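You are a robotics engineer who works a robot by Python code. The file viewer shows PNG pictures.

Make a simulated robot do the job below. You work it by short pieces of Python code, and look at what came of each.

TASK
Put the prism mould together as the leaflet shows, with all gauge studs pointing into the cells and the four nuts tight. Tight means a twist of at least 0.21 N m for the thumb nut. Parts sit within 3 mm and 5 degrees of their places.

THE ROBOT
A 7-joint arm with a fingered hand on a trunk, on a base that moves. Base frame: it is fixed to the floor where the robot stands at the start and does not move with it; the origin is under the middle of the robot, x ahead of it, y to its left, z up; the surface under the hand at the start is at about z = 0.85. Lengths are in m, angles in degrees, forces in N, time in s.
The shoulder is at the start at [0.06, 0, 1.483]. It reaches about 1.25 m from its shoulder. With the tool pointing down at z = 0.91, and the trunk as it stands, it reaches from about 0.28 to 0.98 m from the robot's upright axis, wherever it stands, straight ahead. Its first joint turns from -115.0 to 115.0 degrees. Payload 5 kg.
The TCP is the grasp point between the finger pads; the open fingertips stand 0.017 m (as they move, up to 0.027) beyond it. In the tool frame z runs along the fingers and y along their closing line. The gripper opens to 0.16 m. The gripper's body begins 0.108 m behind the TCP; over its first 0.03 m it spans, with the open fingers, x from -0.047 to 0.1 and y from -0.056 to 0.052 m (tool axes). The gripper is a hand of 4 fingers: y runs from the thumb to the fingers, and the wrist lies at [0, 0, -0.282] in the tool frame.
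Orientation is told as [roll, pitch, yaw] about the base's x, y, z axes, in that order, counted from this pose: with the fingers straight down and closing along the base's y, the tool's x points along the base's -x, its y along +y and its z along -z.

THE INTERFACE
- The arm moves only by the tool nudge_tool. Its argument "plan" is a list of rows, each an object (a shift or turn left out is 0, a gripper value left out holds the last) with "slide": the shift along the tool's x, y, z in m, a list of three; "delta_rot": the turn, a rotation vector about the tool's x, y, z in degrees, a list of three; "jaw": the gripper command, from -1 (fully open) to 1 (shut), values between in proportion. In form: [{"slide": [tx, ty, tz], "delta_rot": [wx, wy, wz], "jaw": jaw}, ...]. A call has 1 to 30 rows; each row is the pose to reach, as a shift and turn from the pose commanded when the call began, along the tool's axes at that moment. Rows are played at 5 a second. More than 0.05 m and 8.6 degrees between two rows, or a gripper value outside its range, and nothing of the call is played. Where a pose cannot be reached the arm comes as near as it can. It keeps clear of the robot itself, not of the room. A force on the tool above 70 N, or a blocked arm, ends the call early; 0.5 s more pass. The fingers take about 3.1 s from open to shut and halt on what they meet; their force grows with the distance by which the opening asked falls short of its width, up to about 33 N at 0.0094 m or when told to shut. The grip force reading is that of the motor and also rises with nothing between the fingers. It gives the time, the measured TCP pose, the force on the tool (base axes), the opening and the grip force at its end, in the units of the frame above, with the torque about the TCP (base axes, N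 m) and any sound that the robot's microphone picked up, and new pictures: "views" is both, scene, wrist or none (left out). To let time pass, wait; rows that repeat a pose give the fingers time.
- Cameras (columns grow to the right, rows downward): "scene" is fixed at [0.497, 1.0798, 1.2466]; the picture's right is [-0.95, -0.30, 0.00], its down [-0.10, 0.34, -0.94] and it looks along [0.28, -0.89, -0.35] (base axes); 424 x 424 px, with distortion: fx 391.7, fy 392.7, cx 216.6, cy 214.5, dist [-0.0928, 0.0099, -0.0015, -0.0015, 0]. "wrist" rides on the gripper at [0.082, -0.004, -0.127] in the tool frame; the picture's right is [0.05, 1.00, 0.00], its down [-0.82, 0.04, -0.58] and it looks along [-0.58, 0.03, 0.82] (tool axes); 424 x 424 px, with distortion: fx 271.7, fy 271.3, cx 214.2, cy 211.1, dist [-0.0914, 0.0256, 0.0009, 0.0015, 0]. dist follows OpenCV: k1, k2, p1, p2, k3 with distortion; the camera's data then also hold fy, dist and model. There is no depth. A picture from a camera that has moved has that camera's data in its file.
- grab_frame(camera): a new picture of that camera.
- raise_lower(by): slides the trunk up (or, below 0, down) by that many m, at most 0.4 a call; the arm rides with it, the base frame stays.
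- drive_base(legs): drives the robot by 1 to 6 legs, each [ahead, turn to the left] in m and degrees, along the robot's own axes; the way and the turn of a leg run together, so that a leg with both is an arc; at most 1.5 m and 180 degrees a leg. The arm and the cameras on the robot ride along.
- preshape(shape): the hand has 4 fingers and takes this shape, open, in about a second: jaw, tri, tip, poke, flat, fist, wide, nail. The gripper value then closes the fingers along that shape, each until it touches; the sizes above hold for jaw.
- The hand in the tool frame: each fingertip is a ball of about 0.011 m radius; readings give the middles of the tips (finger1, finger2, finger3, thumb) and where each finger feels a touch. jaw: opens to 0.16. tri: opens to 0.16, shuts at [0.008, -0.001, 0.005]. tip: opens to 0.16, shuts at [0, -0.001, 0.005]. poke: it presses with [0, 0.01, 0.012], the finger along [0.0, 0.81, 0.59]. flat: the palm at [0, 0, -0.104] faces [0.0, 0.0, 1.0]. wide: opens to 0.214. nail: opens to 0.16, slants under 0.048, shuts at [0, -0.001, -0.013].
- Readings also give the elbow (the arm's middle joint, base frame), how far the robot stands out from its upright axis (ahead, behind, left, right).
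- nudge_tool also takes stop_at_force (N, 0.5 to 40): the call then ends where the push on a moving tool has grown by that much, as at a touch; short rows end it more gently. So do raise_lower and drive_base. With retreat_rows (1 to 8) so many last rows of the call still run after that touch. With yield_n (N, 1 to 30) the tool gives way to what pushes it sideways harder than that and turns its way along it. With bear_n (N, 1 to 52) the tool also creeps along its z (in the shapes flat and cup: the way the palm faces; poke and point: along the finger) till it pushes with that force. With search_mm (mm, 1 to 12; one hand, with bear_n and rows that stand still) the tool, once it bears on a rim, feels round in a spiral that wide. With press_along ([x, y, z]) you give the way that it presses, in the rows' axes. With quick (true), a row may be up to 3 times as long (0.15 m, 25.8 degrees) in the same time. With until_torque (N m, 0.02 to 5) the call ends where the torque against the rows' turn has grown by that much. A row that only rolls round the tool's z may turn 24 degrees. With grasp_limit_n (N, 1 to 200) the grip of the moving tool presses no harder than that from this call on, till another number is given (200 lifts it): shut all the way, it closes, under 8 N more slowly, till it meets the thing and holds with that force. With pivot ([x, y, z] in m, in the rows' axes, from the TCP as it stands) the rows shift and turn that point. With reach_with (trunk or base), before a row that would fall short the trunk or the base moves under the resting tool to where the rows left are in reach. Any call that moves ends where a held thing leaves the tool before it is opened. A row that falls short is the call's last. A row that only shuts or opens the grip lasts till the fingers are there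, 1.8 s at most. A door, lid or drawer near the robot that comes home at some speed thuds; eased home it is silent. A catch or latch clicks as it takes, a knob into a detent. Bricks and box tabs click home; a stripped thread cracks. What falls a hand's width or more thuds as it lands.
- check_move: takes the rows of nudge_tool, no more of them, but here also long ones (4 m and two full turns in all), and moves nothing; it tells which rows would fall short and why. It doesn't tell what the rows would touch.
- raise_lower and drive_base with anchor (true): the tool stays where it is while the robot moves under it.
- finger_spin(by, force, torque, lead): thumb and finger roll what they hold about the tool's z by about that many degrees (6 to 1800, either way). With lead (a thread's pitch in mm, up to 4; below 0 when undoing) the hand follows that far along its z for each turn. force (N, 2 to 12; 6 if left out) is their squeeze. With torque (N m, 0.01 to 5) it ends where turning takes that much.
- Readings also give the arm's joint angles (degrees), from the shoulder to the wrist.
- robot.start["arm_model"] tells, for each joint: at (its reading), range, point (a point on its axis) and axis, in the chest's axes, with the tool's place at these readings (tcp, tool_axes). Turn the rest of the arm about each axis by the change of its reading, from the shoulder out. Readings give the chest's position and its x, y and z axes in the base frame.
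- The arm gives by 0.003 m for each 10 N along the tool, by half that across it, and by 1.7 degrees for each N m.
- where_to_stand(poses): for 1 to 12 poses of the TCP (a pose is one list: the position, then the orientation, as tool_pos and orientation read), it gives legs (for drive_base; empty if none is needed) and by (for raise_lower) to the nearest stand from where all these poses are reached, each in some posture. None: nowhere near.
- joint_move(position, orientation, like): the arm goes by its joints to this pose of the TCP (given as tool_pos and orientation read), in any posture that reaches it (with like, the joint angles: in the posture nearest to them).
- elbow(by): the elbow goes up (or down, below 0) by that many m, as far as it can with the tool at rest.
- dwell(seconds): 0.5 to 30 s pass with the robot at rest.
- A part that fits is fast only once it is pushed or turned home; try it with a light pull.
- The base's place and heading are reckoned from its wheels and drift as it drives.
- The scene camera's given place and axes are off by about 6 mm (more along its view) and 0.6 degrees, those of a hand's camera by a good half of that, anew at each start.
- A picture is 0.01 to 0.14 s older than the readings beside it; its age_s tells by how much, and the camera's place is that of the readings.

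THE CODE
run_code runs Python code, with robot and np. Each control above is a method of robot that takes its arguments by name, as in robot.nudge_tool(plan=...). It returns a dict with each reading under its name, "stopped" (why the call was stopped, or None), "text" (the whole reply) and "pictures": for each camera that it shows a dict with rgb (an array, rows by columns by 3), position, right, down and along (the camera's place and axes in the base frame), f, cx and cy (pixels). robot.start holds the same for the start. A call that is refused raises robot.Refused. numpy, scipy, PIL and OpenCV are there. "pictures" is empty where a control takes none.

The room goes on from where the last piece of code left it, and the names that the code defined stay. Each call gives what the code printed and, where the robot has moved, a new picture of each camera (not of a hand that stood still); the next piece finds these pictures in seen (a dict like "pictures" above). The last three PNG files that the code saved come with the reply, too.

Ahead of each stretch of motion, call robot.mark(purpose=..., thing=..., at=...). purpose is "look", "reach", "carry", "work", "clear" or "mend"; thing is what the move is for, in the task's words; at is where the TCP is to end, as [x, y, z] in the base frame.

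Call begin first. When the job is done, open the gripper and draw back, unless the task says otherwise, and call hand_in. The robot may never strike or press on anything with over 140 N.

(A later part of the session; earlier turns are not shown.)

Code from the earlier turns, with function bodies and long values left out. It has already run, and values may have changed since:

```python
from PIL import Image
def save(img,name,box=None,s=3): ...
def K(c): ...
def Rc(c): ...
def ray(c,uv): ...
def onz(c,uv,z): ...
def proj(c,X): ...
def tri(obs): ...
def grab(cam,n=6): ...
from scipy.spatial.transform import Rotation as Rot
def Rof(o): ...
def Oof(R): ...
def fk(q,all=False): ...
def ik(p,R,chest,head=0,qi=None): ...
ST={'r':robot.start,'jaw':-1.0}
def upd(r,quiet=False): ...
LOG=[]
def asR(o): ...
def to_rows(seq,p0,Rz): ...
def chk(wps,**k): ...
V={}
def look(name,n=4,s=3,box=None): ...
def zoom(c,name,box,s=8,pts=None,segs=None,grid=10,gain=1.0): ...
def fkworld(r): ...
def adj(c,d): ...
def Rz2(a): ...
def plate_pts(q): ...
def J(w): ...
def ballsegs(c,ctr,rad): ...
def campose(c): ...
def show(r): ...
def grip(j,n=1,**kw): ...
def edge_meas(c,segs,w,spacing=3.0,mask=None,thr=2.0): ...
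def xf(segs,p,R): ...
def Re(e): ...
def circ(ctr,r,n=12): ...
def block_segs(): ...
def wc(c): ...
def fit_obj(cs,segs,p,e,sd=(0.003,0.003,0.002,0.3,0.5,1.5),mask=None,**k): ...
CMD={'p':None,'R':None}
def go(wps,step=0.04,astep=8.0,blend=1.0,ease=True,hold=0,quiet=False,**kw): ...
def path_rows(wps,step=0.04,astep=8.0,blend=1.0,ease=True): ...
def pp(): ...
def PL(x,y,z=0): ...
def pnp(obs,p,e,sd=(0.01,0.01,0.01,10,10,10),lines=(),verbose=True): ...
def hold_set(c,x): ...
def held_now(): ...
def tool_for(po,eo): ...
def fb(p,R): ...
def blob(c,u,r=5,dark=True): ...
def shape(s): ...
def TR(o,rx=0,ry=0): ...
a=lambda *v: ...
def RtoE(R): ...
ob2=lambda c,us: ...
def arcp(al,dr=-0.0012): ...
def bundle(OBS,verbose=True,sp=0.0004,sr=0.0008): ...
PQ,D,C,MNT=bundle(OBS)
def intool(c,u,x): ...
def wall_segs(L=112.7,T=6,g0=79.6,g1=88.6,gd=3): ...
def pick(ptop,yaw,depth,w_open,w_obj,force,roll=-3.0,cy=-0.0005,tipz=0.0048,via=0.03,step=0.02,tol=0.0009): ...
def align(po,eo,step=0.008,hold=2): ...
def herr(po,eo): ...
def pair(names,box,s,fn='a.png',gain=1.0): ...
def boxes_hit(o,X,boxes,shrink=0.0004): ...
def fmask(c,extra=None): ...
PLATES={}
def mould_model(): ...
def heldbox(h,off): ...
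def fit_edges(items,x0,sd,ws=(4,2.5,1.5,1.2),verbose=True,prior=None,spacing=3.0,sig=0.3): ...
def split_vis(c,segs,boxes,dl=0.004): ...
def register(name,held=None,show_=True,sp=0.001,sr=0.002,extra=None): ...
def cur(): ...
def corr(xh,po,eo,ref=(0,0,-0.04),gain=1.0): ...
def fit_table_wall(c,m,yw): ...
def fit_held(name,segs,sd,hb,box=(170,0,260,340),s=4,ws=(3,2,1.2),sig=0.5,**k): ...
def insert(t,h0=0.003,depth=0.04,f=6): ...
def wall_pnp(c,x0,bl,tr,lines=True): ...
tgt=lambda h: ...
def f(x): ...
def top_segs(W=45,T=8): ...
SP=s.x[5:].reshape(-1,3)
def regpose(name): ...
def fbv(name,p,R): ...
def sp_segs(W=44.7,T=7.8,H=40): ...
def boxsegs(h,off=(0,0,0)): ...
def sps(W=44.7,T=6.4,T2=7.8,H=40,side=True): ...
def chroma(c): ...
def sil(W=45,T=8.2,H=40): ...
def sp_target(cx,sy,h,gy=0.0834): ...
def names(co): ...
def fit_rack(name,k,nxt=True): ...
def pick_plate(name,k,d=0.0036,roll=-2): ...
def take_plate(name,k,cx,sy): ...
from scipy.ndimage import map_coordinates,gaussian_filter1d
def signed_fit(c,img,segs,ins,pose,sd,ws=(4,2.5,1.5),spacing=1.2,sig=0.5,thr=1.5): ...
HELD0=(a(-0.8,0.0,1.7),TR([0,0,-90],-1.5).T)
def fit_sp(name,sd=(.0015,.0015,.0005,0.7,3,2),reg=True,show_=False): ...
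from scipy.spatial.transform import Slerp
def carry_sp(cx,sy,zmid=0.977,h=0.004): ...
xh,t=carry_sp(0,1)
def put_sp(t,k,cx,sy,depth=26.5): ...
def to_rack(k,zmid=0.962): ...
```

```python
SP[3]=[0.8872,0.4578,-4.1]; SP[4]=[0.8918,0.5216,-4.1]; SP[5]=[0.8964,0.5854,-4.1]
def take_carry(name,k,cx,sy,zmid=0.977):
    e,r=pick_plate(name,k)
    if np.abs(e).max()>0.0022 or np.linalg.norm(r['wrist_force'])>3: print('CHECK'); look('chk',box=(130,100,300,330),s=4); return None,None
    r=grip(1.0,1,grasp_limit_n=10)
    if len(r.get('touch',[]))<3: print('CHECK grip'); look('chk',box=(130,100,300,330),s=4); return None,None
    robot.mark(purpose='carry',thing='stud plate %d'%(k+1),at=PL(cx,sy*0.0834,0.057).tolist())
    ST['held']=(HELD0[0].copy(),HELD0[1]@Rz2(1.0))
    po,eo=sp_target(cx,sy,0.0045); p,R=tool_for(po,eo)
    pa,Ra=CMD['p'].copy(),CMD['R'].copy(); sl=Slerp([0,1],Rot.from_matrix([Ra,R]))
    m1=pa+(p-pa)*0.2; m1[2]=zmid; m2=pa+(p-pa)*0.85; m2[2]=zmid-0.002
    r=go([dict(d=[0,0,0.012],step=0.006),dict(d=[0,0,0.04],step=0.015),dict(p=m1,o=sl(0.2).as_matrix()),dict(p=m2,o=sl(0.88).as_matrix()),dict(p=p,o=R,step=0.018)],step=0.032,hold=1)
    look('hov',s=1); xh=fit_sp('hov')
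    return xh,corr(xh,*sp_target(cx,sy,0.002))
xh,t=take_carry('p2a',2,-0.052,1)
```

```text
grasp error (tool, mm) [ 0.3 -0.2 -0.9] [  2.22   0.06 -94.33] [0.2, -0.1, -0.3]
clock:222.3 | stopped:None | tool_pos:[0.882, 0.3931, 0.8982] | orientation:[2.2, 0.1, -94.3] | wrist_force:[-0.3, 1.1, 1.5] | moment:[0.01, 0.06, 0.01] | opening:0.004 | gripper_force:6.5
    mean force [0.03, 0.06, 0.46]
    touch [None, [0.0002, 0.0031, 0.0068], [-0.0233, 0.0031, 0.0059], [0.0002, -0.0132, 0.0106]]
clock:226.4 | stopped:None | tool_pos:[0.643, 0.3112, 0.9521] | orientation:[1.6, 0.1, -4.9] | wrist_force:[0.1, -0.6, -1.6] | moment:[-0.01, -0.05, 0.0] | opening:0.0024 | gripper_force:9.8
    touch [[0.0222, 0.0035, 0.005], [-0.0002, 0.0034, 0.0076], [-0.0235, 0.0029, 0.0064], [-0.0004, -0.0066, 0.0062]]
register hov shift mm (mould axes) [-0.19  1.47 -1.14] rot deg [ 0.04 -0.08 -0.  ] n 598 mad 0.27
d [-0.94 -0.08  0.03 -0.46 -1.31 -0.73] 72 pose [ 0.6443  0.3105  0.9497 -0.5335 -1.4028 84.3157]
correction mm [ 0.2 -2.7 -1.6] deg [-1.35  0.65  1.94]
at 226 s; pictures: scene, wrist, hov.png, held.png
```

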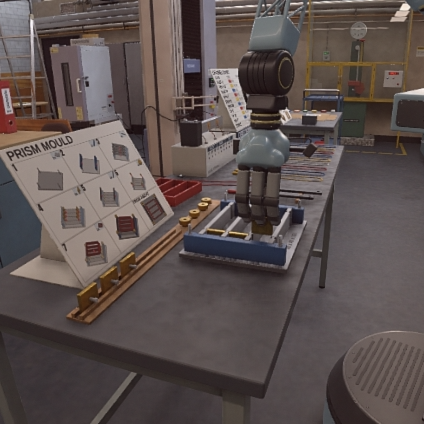

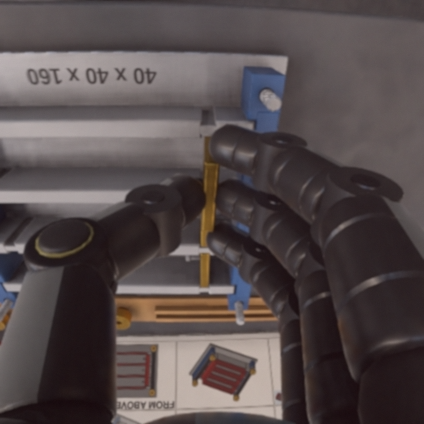

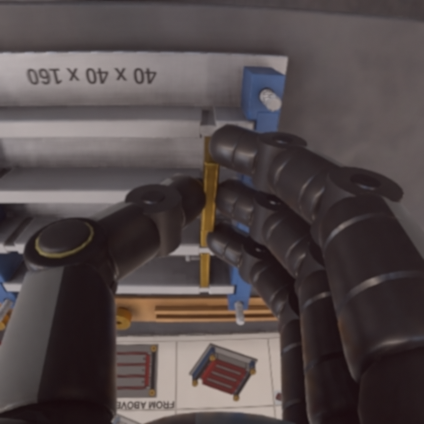

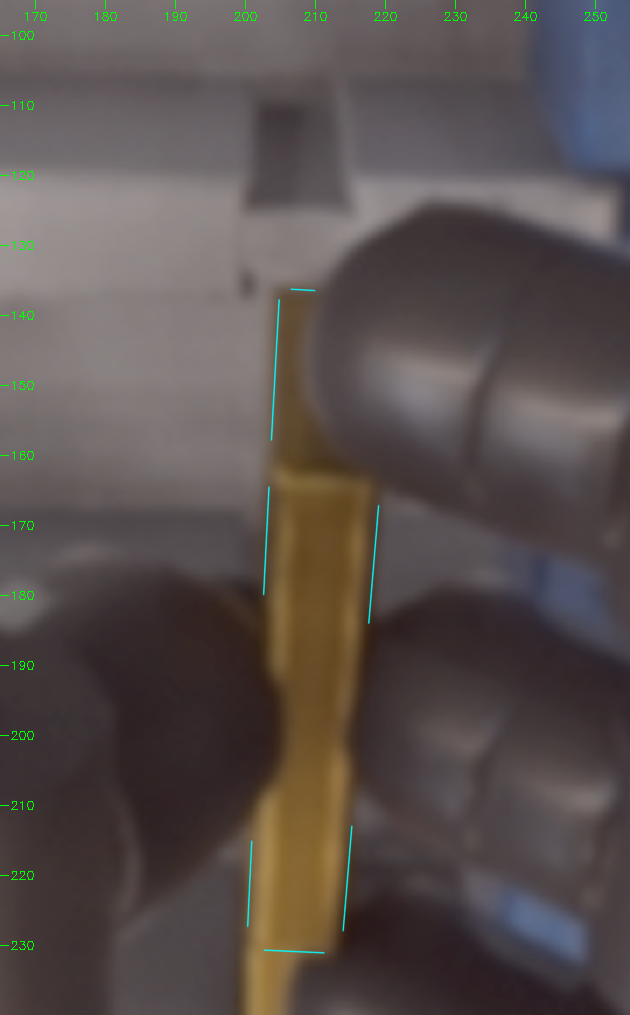

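```python
put_sp(t,2,-0.052,1,depth=25.5)
```

```text
clock:228.5 | stopped:stopped in row 8: the force on the tool changed by as much as was asked; the commanded pose now lies on the row's line, as far along as the tool got | tool_pos:[0.6449, 0.3081, 0.946] | orientation:[0.1, 0.6, -2.8] | wrist_force:[-0.1, 0.0, -0.8] | moment:[-0.03, 0.01, -0.01] | opening:0.0024 | gripper_force:10.0
    touch [[0.0222, 0.0034, 0.0063], [-0.0002, 0.0023, 0.0066], [-0.0227, 0.0029, 0.006], [0.0001, -0.0058, 0.0053]]
    stopped in row 8 the force on the tool changed by as much as was asked; the commanded pose now lies on the row's line, as far along as the tool got
at 228 s; pictures: scene, wrist, chk.png
```

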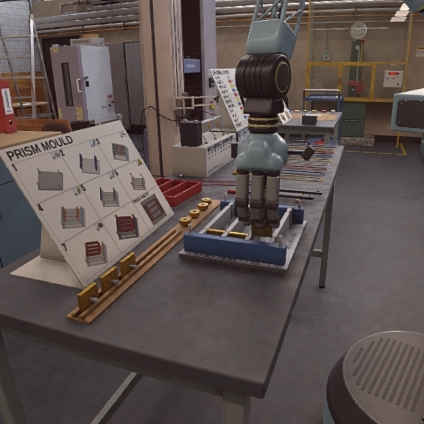

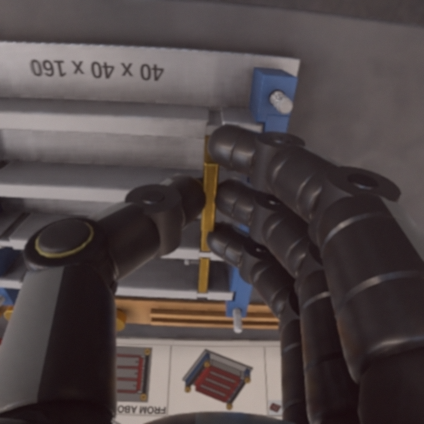

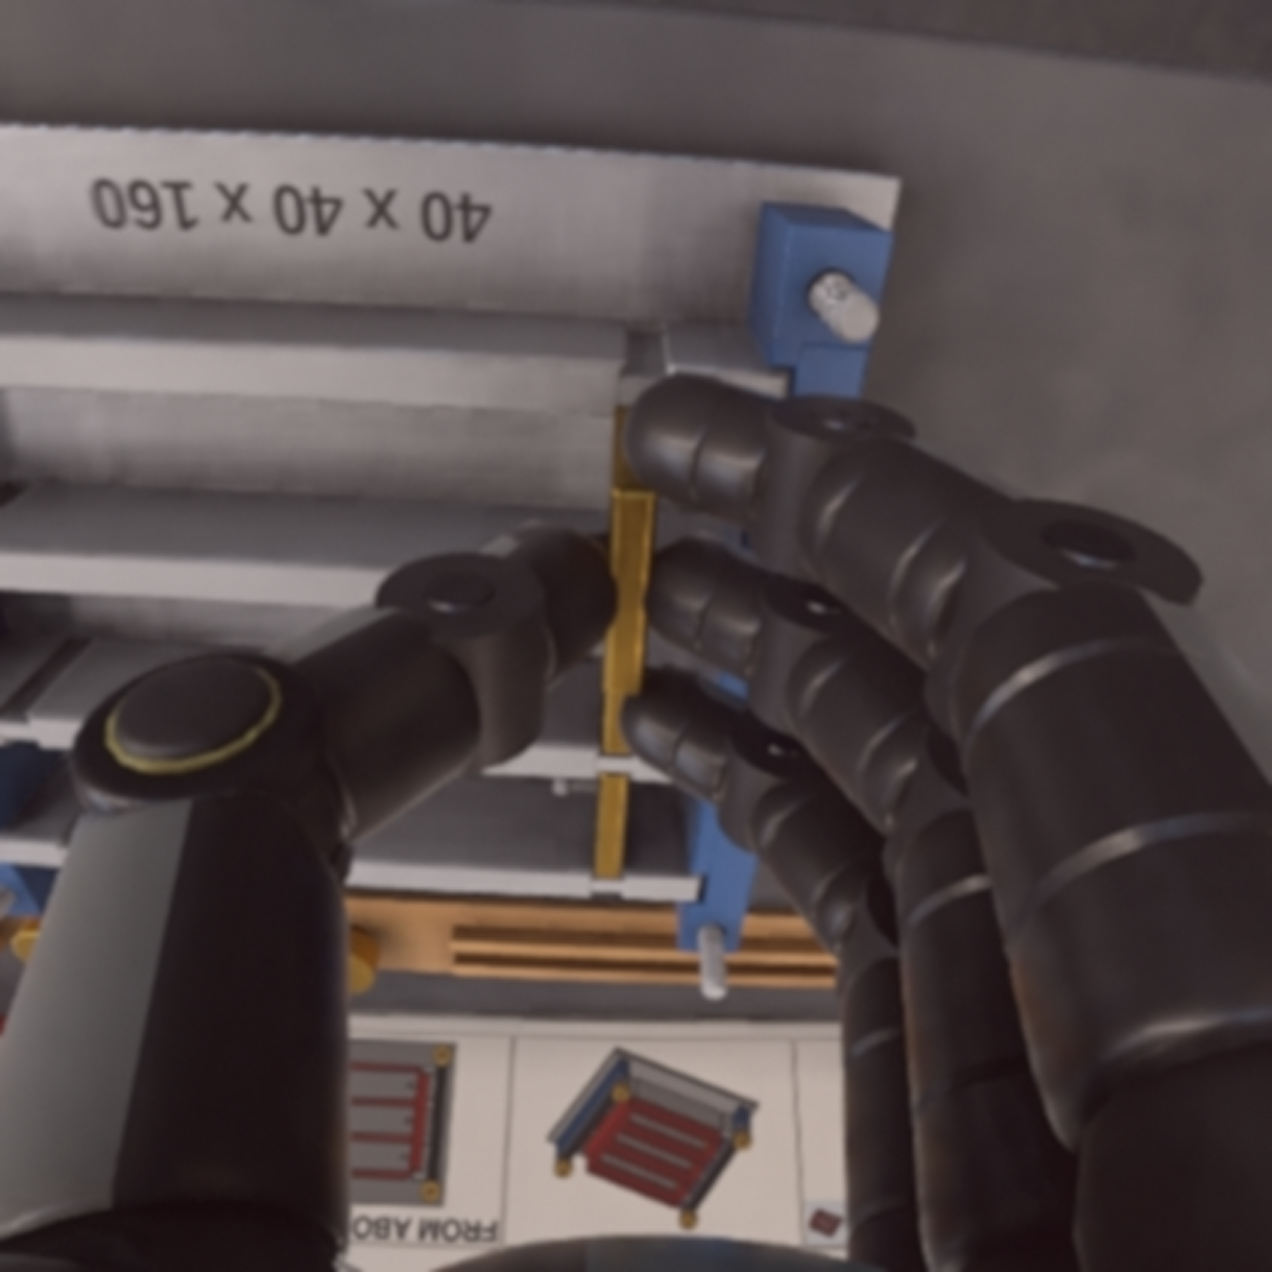

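```python
xh=fit_sp('chk'); t=corr(xh,*sp_target(-0.052,1,0.0)); pp()
c=V['chk']['reg']; zoom(c,'a.png',(185,100,245,180),12,gain=1.1)
```

```text
register chk shift mm (mould axes) [ 0.37  1.42 -1.64] rot deg [ 0.07 -0.04 -0.02] n 599 mad 0.29
d [-1.06 -0.4   0.46  0.12 -1.45 -0.56] 73 pose [ 0.6467  0.3084  0.9434  0.5235 -0.0982 86.6174]
correction mm [-1.5  0.2  2.6] deg [-0.13 -0.52 -0.36]
pose [0.6449 0.308  0.9461] [ 0.09  0.53 -2.8 ]  cmd [0.6449 0.308  0.9461] [ 0.09  0.53 -2.8 ]
at 228 s; pictures: held.png, a.png
```

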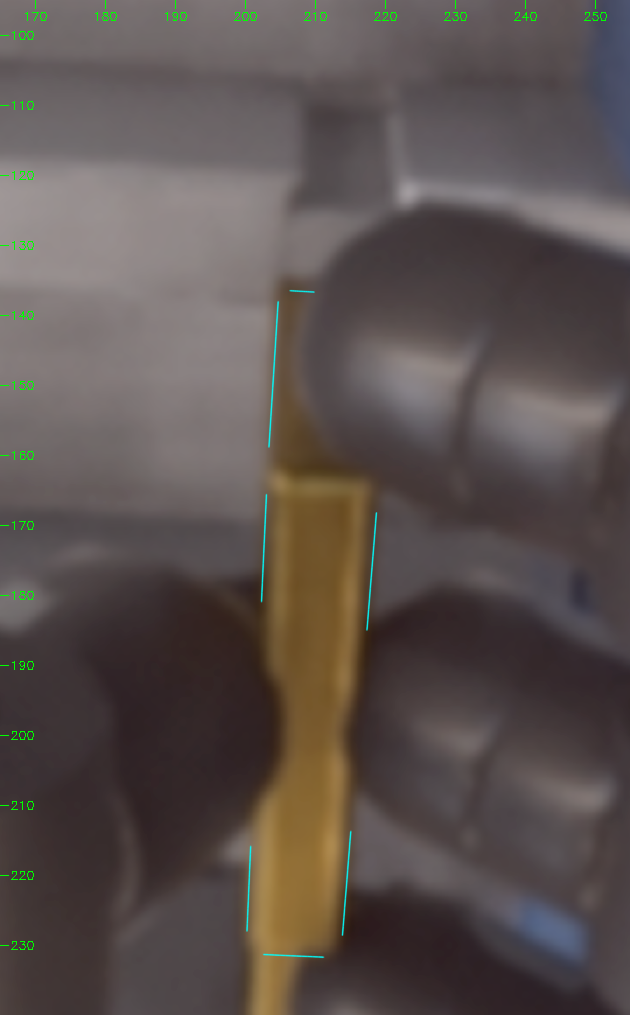

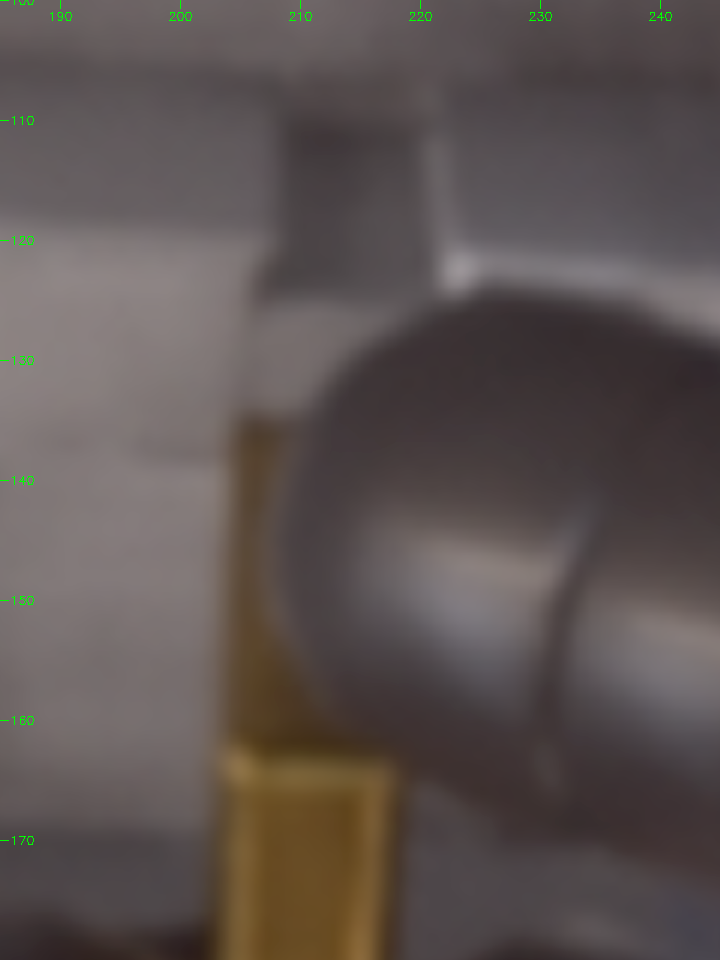

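```python
Rm=Rz2(-PQ[3])
def loc(P): return (Rm@(np.array(P)-PQ[:3])*1000).round(1)
for uv in [(206.3,125),(222.5,124),(205.3,133),(204.3,136),(209,135),(207,120),(200,138.5)]:
    print(uv,loc(onz(c,uv,PQ[2]+0.04)))
c_=V['hov']['reg']
for uv in [(200,124.5),(215.5,125),(199.5,134),(205,131.5)]:
    print('hov',uv,loc(onz(c_,uv,PQ[2]+0.04)))
print([loc(P) for P in xf([a(-4.1,22.5,-40),a(4.1,22.5,-40),a(-4.1,-22.5,-40)],xh[:3],Re(xh[3:]))])
zoom(c,'b.png',(170,230,250,310),10,gain=1.1,segs=xf(top_segs(45,8),*PLATES[1]))
```

```text
(206.3, 125) [-81.   79.5  40. ]
(222.5, 124) [-82.3  89.3  40. ]
(205.3, 133) [-76.   79.1  40. ]
(204.3, 136) [-74.   78.6  40. ]
(209, 135) [-74.8  81.5  40. ]
(207, 120) [-84.1  79.7  40. ]
(200, 138.5) [-72.2  76.   40. ]
hov (200, 124.5) [-81.3  79.6  40. ]
hov (215.5, 125) [-81.2  89.4  40. ]
hov (199.5, 134) [-75.1  79.3  40. ]
hov (205, 131.5) [-76.8  82.8  40. ]
[array([-73. ,  78.9,  37.6]), array([-73. ,  87.1,  37.6]), array([-28. ,  79.2,  37.1])]
at 228 s; pictures: b.png
```

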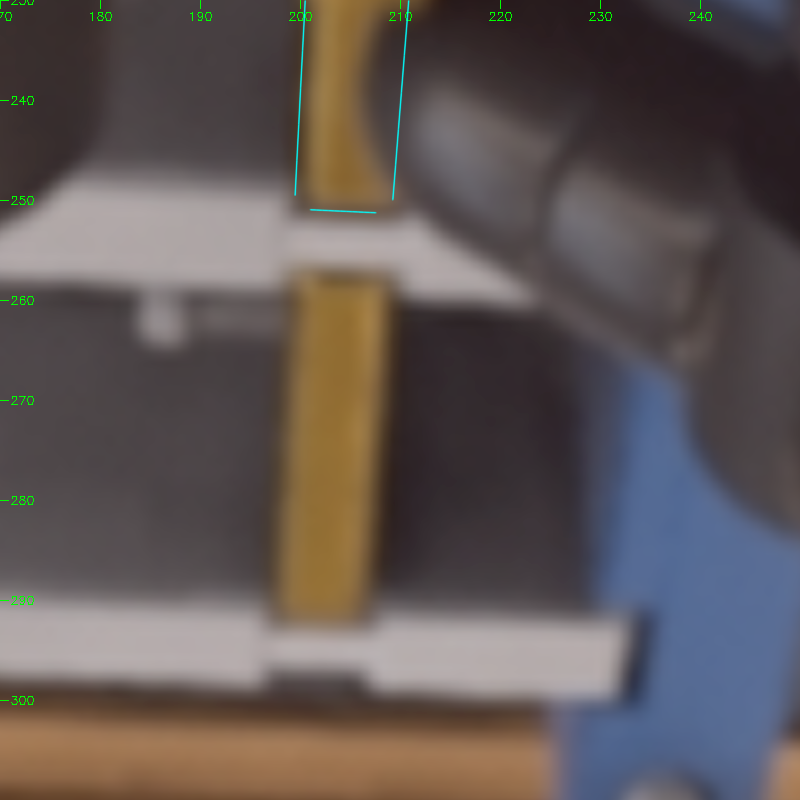

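```python
robot.mark(purpose='carry',thing='stud plate 3',at=PL(-0.052,0.0843,0.057).tolist())
t=dict(p=CMD['p']+Rz2(PQ[3])@a(-0.9,1.2,0.8),o=Rz2(-0.9)@CMD['R'])
put_sp(t,2,-0.052,1,depth=23)
```

```text
clock:230.3 | stopped:stopped in row 7: the force on the tool changed by as much as was asked; the commanded pose now lies on the row's line, as far along as the tool got | tool_pos:[0.6432, 0.3094, 0.9462] | orientation:[0.1, 0.5, -3.4] | wrist_force:[-0.3, -0.2, -0.6] | moment:[0.0, 0.02, 0.01] | opening:0.0024 | gripper_force:9.6
    touch [[0.0222, 0.0032, 0.0062], [0.0002, 0.0027, 0.0068], [-0.0223, 0.0025, 0.0059], [-0.0002, -0.0064, 0.0054]]
    stopped in row 7 the force on the tool changed by as much as was asked; the commanded pose now lies on the row's line, as far along as the tool got
at 230 s; pictures: scene, wrist, chk.png
```

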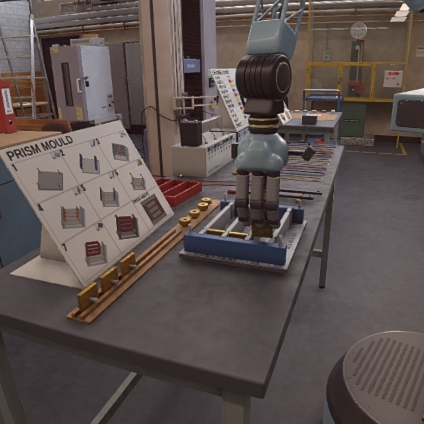

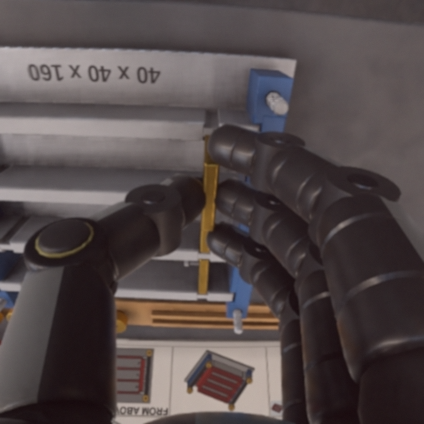

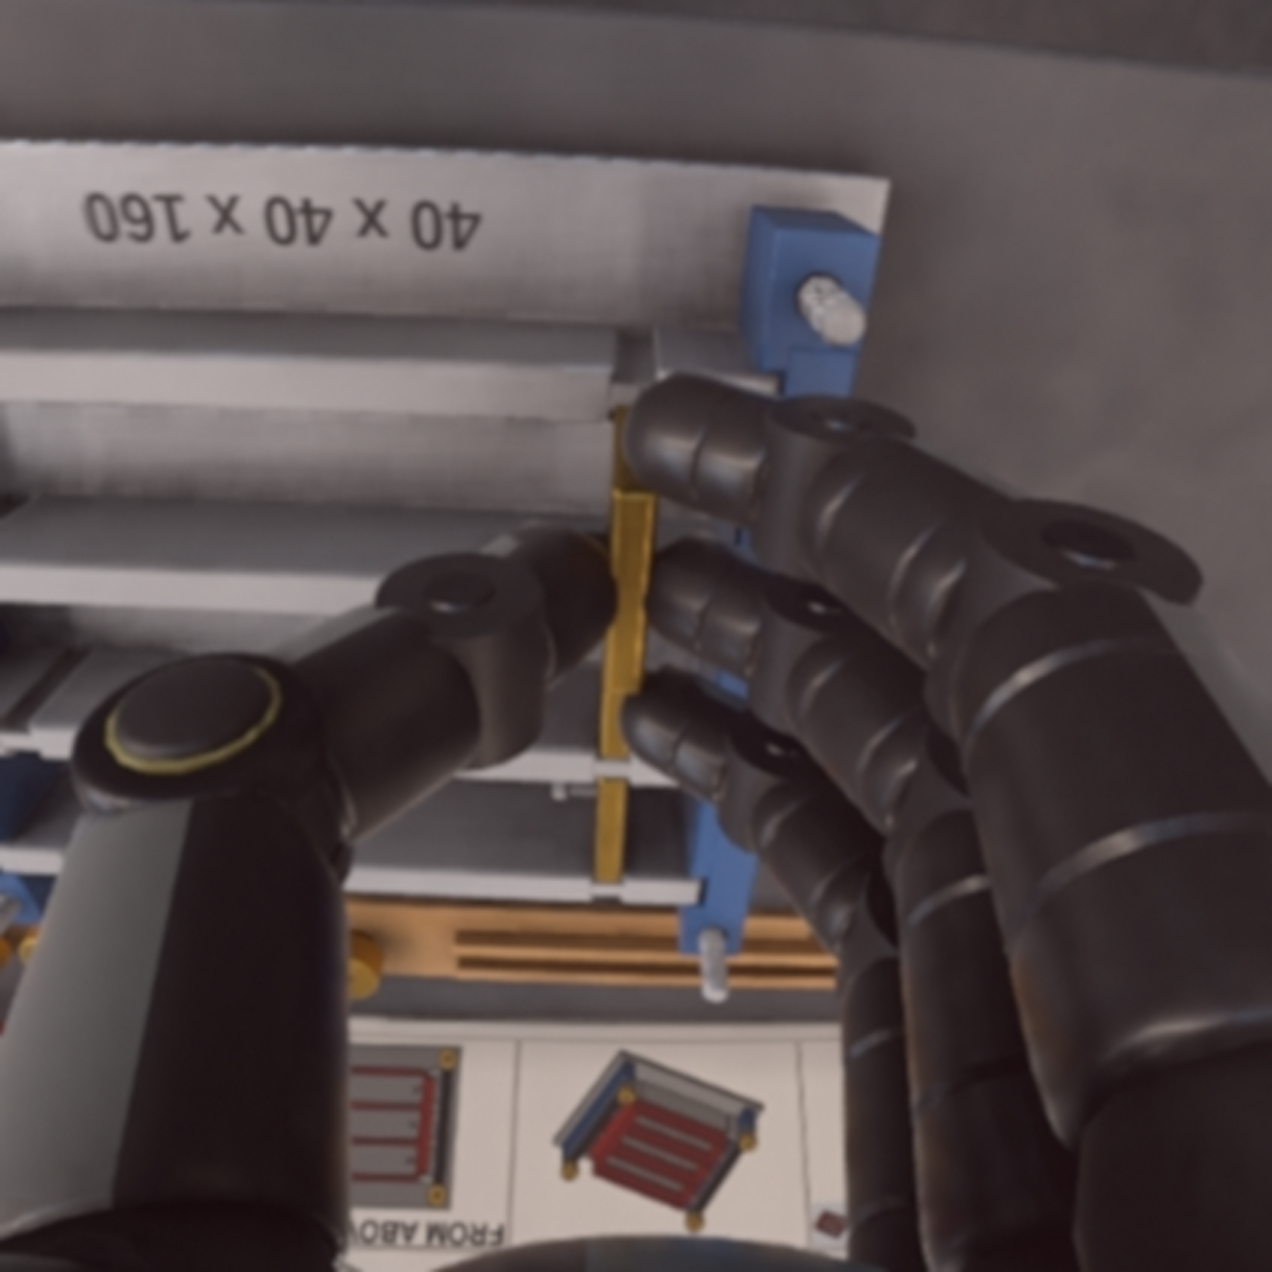

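```python
V['chk2']=V['chk']
xh=fit_sp('chk2'); c=V['chk2']['reg']; zoom(c,'a.png',(185,100,245,180),12,gain=1.1)
print([loc(P) for P in xf([a(-4.1,22.5,-40),a(4.1,22.5,-40),a(-4.1,-22.5,-40)],xh[:3],Re(xh[3:]))])
print(LOG[-1]['text'][:600])
sc=dict(C['S']); sc['rgb']=grab('scene',6)['rgb']
zoom(sc,'sc.png',(235,205,295,255),15,gain=1.3)
```

```text
register chk2 shift mm (mould axes) [-0.81  2.53 -1.01] rot deg [ 0.08 -0.04 -0.  ] n 607 mad 0.27
d [-1.05 -0.98  0.23 -0.28 -1.18 -0.96] 71 pose [ 0.646   0.3099  0.9427  0.0871  0.1349 85.487 ]
[array([-73.5,  80.7,  36.6]), array([-73.4,  88.9,  36.6]), array([-28.5,  80.1,  36.6])]
clock: 230.3
tool_pos: [0.6432, 0.3094, 0.9462]
orientation: [0.1, 0.5, -3.4]
wrist_force: [-0.3, -0.2, -0.6]
moment: [0.0, 0.02, 0.01]
opening: 0.0024
gripper_force: 9.6
shape: jaw
fingertips: [[0.0301, 0.0068, 0.0062], [0.0003, 0.0107, 0.0074], [-0.0298, 0.0092, 0.0065], [0.0002, -0.0152, 0.0041]]
touch: [[0.0222, 0.0032, 0.0062], [0.0002, 0.0027, 0.0068], [-0.0223, 0.0025, 0.0059], [-0.0002, -0.0064, 0.0054]]
joint angles: [-41.2, 43.7, 21.7, 117.7, -35.4, 25.3, -16.8]
elbow: [0.5479, 0.1035, 1.6304]
joints allow a turn about the tool's z of: [270.0, -180.0]
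trunk travel left (down, up): [-
at 230 s; pictures: held.png, a.png, sc.png
```

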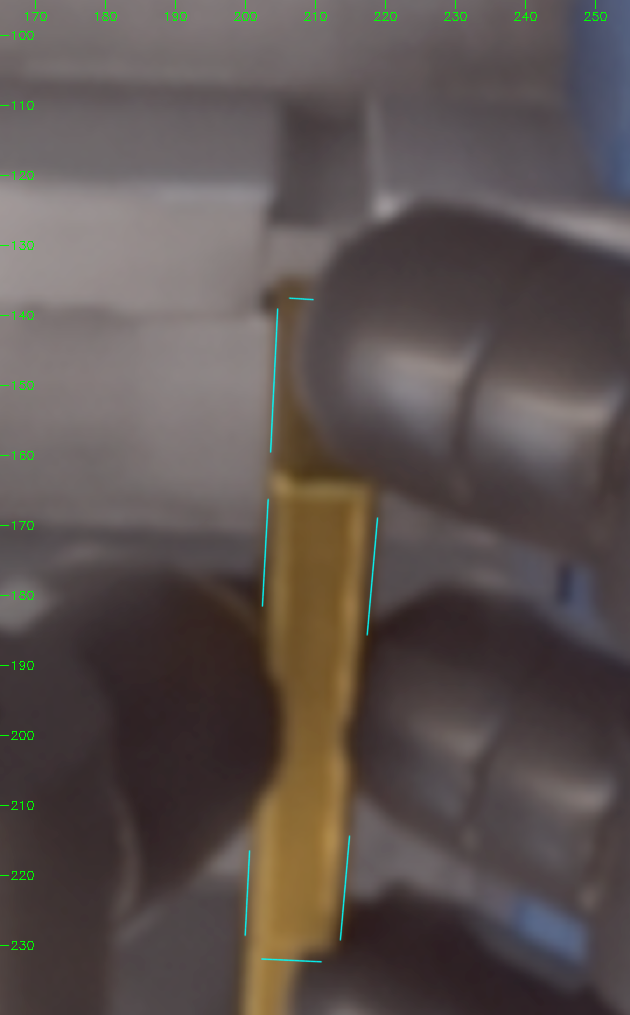

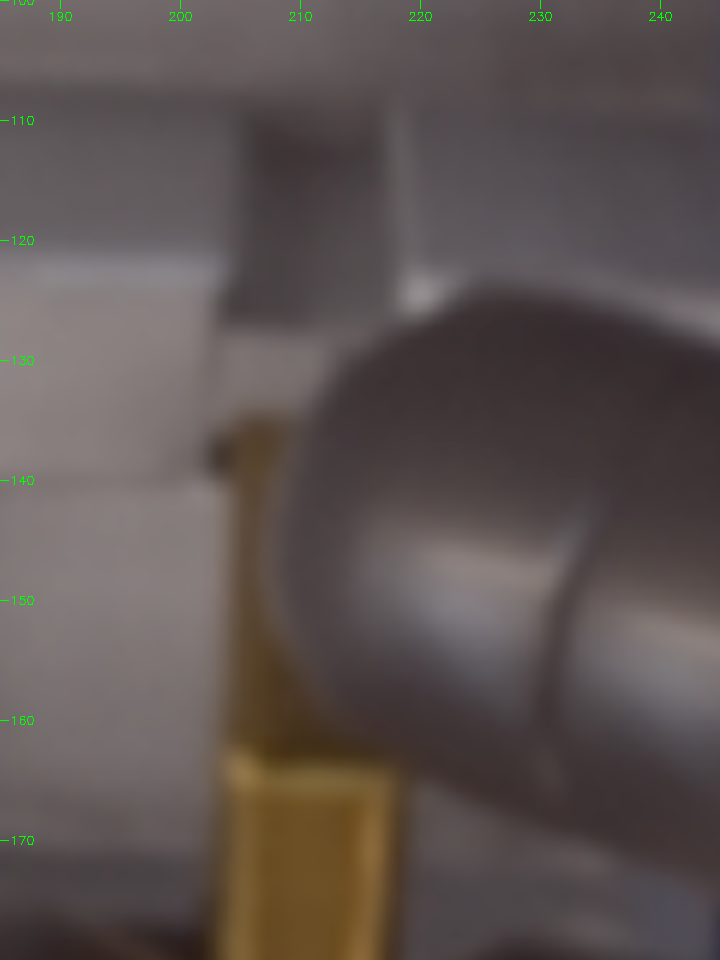

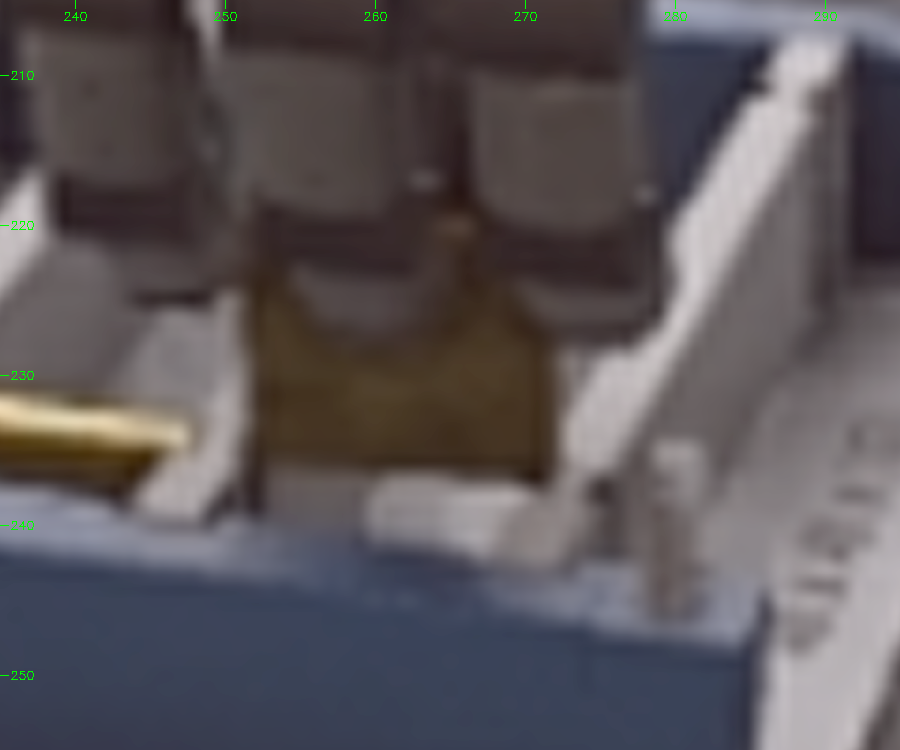

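```python
t=dict(p=CMD['p']+Rz2(PQ[3])@a(1.2,-0.1,0.8),o=CMD['R'])
put_sp(t,2,-0.052,1,depth=23.5)
```

```text
clock:232.2 | stopped:stopped in row 7: the force on the tool changed by as much as was asked; the commanded pose now lies on the row's line, as far along as the tool got | tool_pos:[0.6452, 0.3096, 0.945] | orientation:[0.1, 0.5, -3.4] | wrist_force:[0.3, -0.2, -0.6] | moment:[-0.03, 0.05, -0.01] | opening:0.0011 | gripper_force:10.1
    touch [[0.0228, 0.0036, 0.0062], [0.0006, 0.0025, 0.0071], [-0.0235, 0.0031, 0.0059], [0.0003, -0.0059, 0.0057]]
    stopped in row 7 the force on the tool changed by as much as was asked; the commanded pose now lies on the row's line, as far along as the tool got
at 232 s; pictures: scene, wrist, chk.png
```

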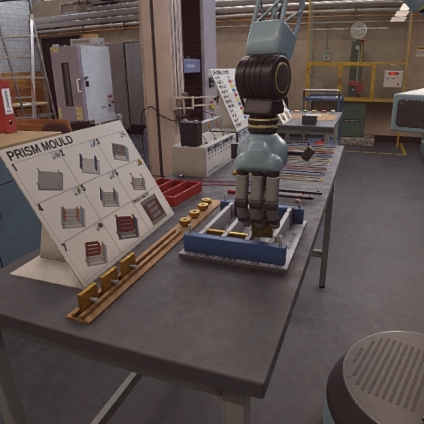

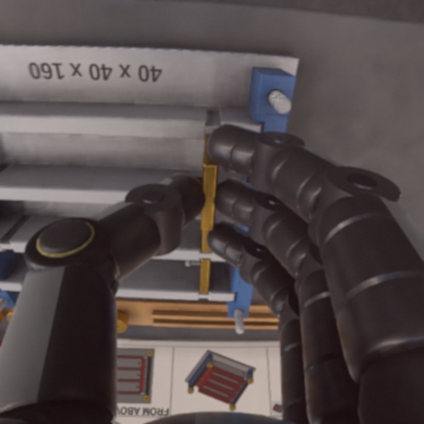

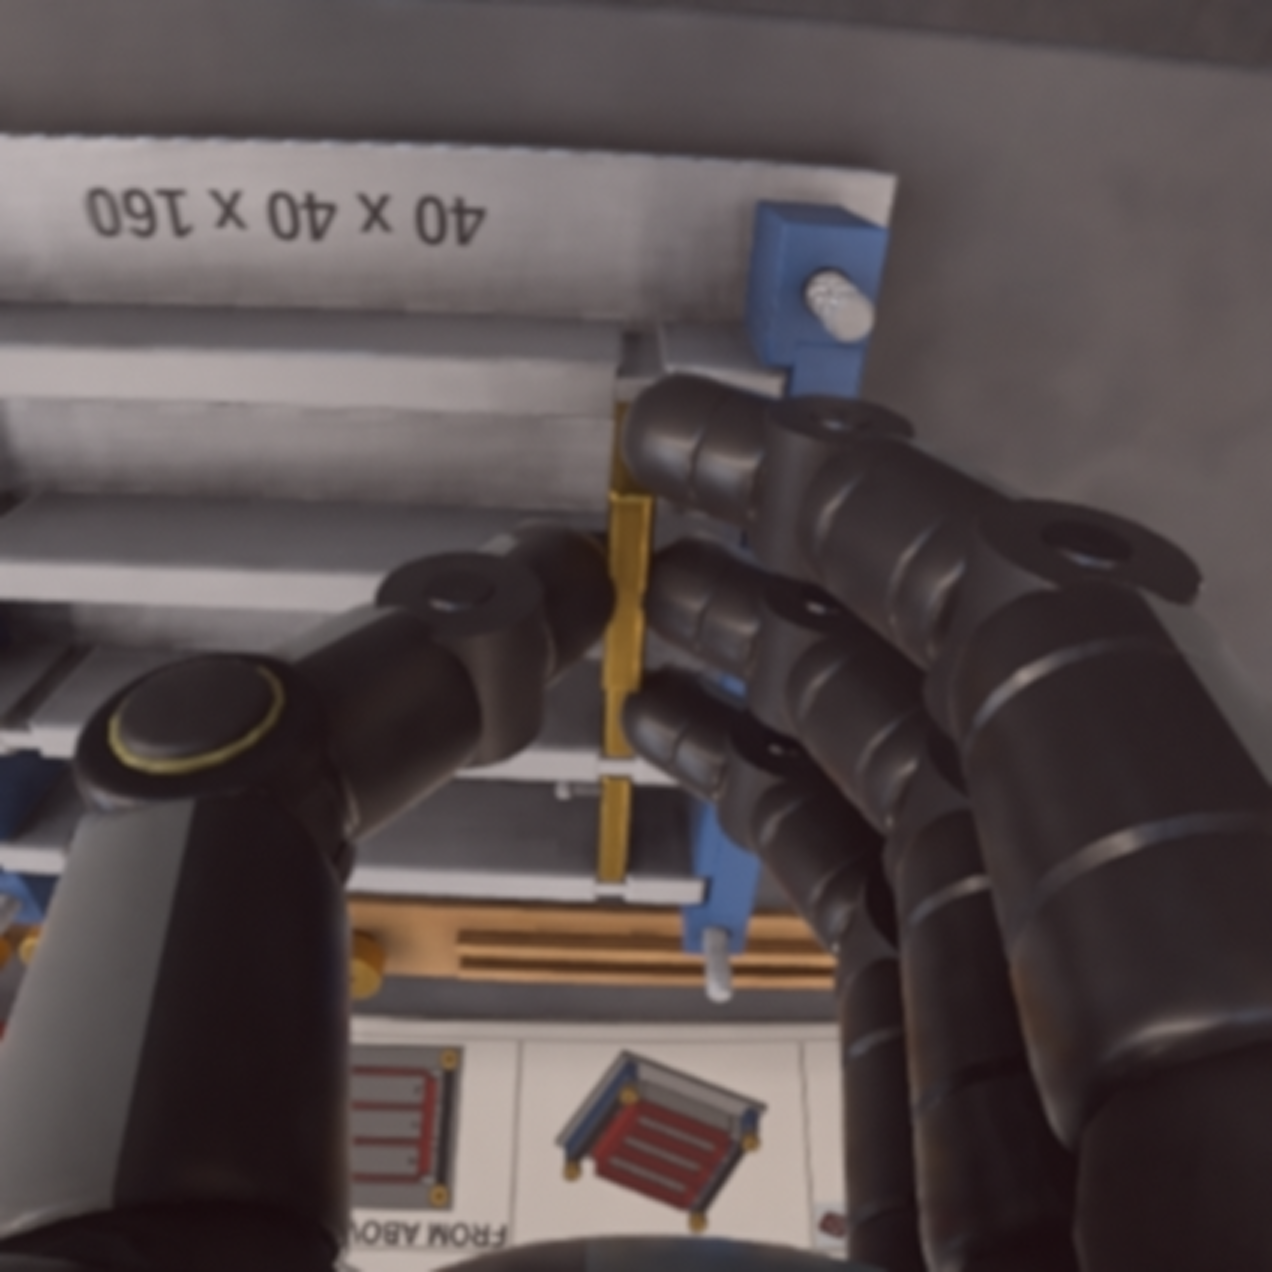

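```python
V['chk3']=V['chk']
c=register('chk3',show_=False)
ims=[]
for n in ['hov','chk2','chk3']:
    zoom(V[n],'t.png',(190,105,235,240),9,gain=1.2); ims.append(np.array(Image.open('t.png')))
Image.fromarray(np.hstack(ims)).save('a.png')
zoom(c,'b.png',(185,100,245,180),12,gain=1.1)
sc=dict(C['S']); sc['rgb']=grab('scene',8)['rgb']
zoom(sc,'sc.png',(235,205,295,255),15,gain=1.3)
```

```text
register chk3 shift mm (mould axes) [ 0.22  1.5  -1.76] rot deg [ 0.07 -0.05 -0.1 ] n 623 mad 0.29
at 232 s; pictures: a.png, b.png, sc.png
```

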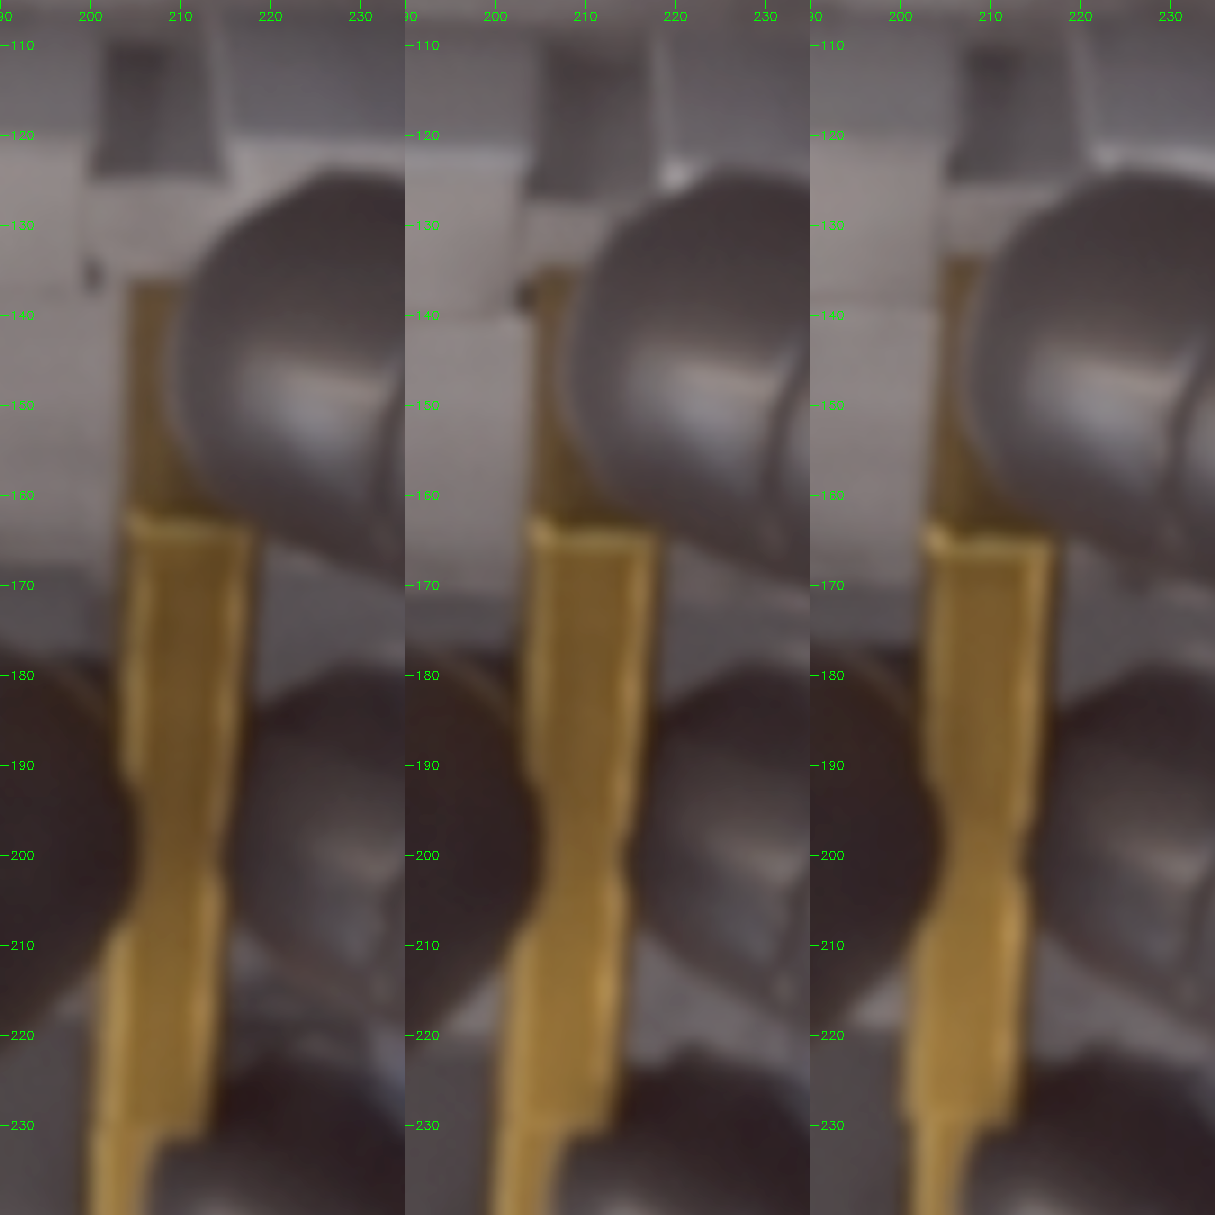

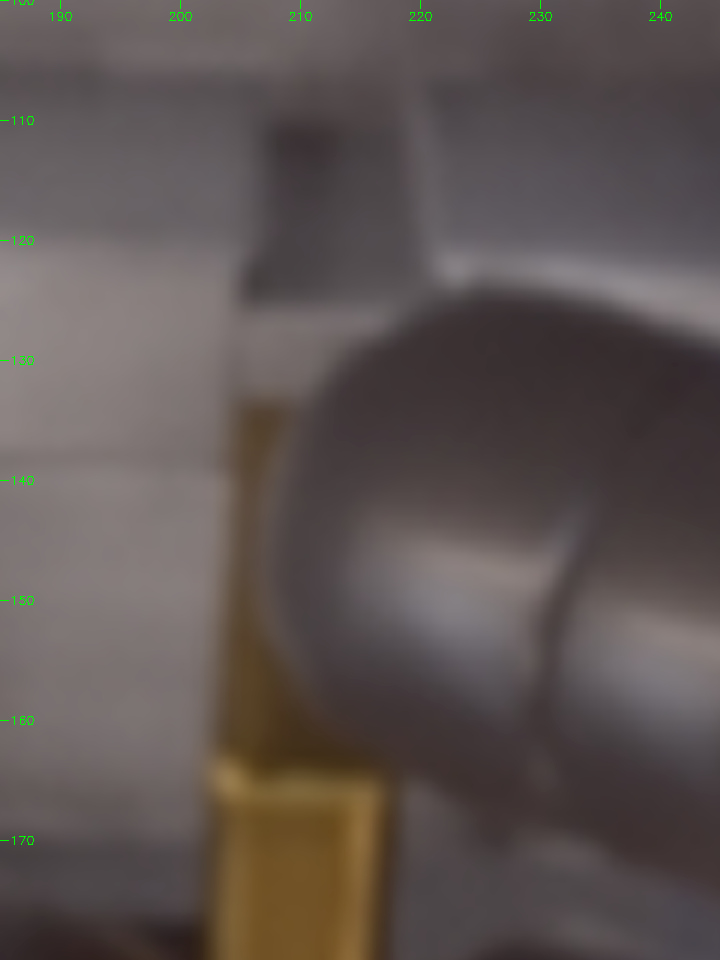

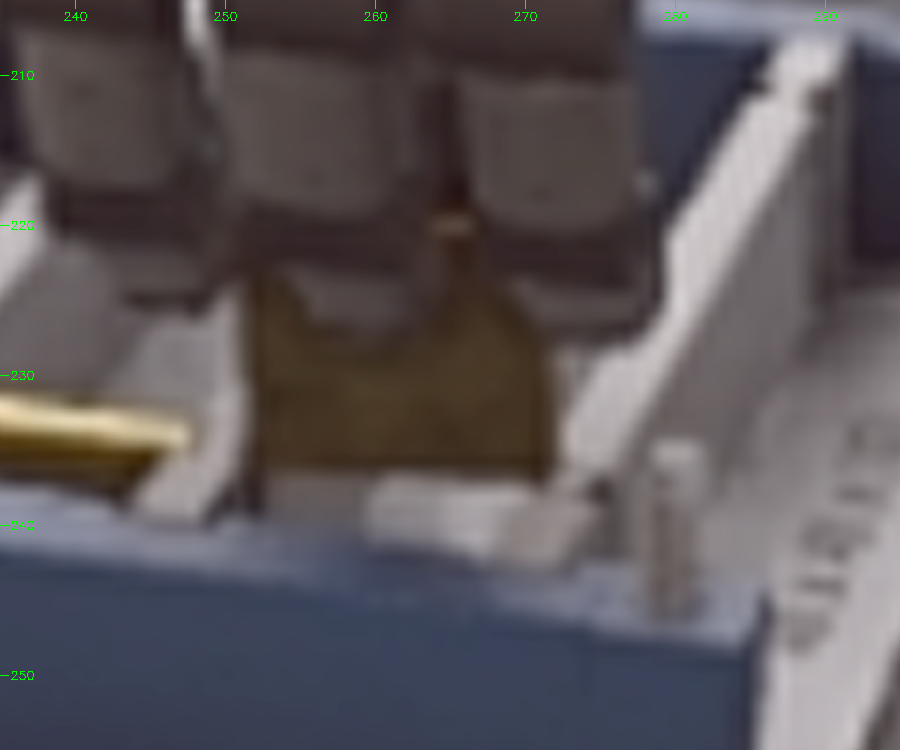

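```python
def vprof(name,u0,u1,v0,v1,ch=False):
    im=(chroma(V[name])['rgb'][...,0] if ch else V[name]['rgb'].astype(float).mean(2)).astype(float)
    vs=np.arange(v0,v1,0.1); us=np.linspace(u0,u1,7)
    pr=map_coordinates(im,np.meshgrid(vs,us,indexing='ij'),order=3).mean(1); return vs,pr,gaussian_filter1d(pr,4,order=1)
def ends(name,un=(205.5,207.5),ut=(207,214),uf=(208,211)):
    vs,pr,g=vprof(name,*un,129,141,True); vb=vs[np.argmax(g)]
    vs,pr,g=vprof(name,*ut,156,169); vt=vs[np.argmax(g)]
    vs,pr,g=vprof(name,*uf,225,236); vf=vs[np.argmin(g)]
    return np.array([vb,vt,vf])
for n in ['p0d','p0f','hov','chk2','chk3']: print(n,ends(n))
c0=wc(V['chk3']); pc,Rcm=campose(V['chk3'])
def vmod(d):
    p=pc+Rcm@HELD0[0]; R=Rcm@HELD0[1]; p=p+R@a(0,d[0],d[1]); R=R@Re([d[2],0,0])
    return proj(c0,xf([a(-2.5,22.5,-40),a(0,22.5,-1),a(0,-22.5,-.4)],p,R))[:,1]
print(vmod([0,0,0]))
Jm_=np.array([vmod(np.eye(3)[i])-vmod([0,0,0]) for i in range(3)]).T; print(Jm_)
for n in ['p0d','p0f','hov','chk2','chk3']: print(n,np.linalg.solve(Jm_,ends(n)-vmod([0,0,0])).round(2))
```

```text
p0d [136.4 162.  231.1]
p0f [137.1 160.9 230.8]
hov [136.5 162.8 231.6]
chk2 [135.1 163.8 230.9]
chk3 [133.8 164.7 230.2]
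[135.7903 161.3388 230.5709]
[[-1.5272  0.5279 -0.8518]
 [-1.7977  0.8109  0.2922]
 [-1.2967  1.0423 -0.4198]]
p0d [-0.36  0.04 -0.05]
p0f [-0.33 -0.76 -1.42]
hov [-0.52  0.51  0.41]
chk2 [-0.84  0.27  2.49]
chk3 [-1.17 -0.03  4.41]
at 232 s; pictures: none, as the robot has not moved
```

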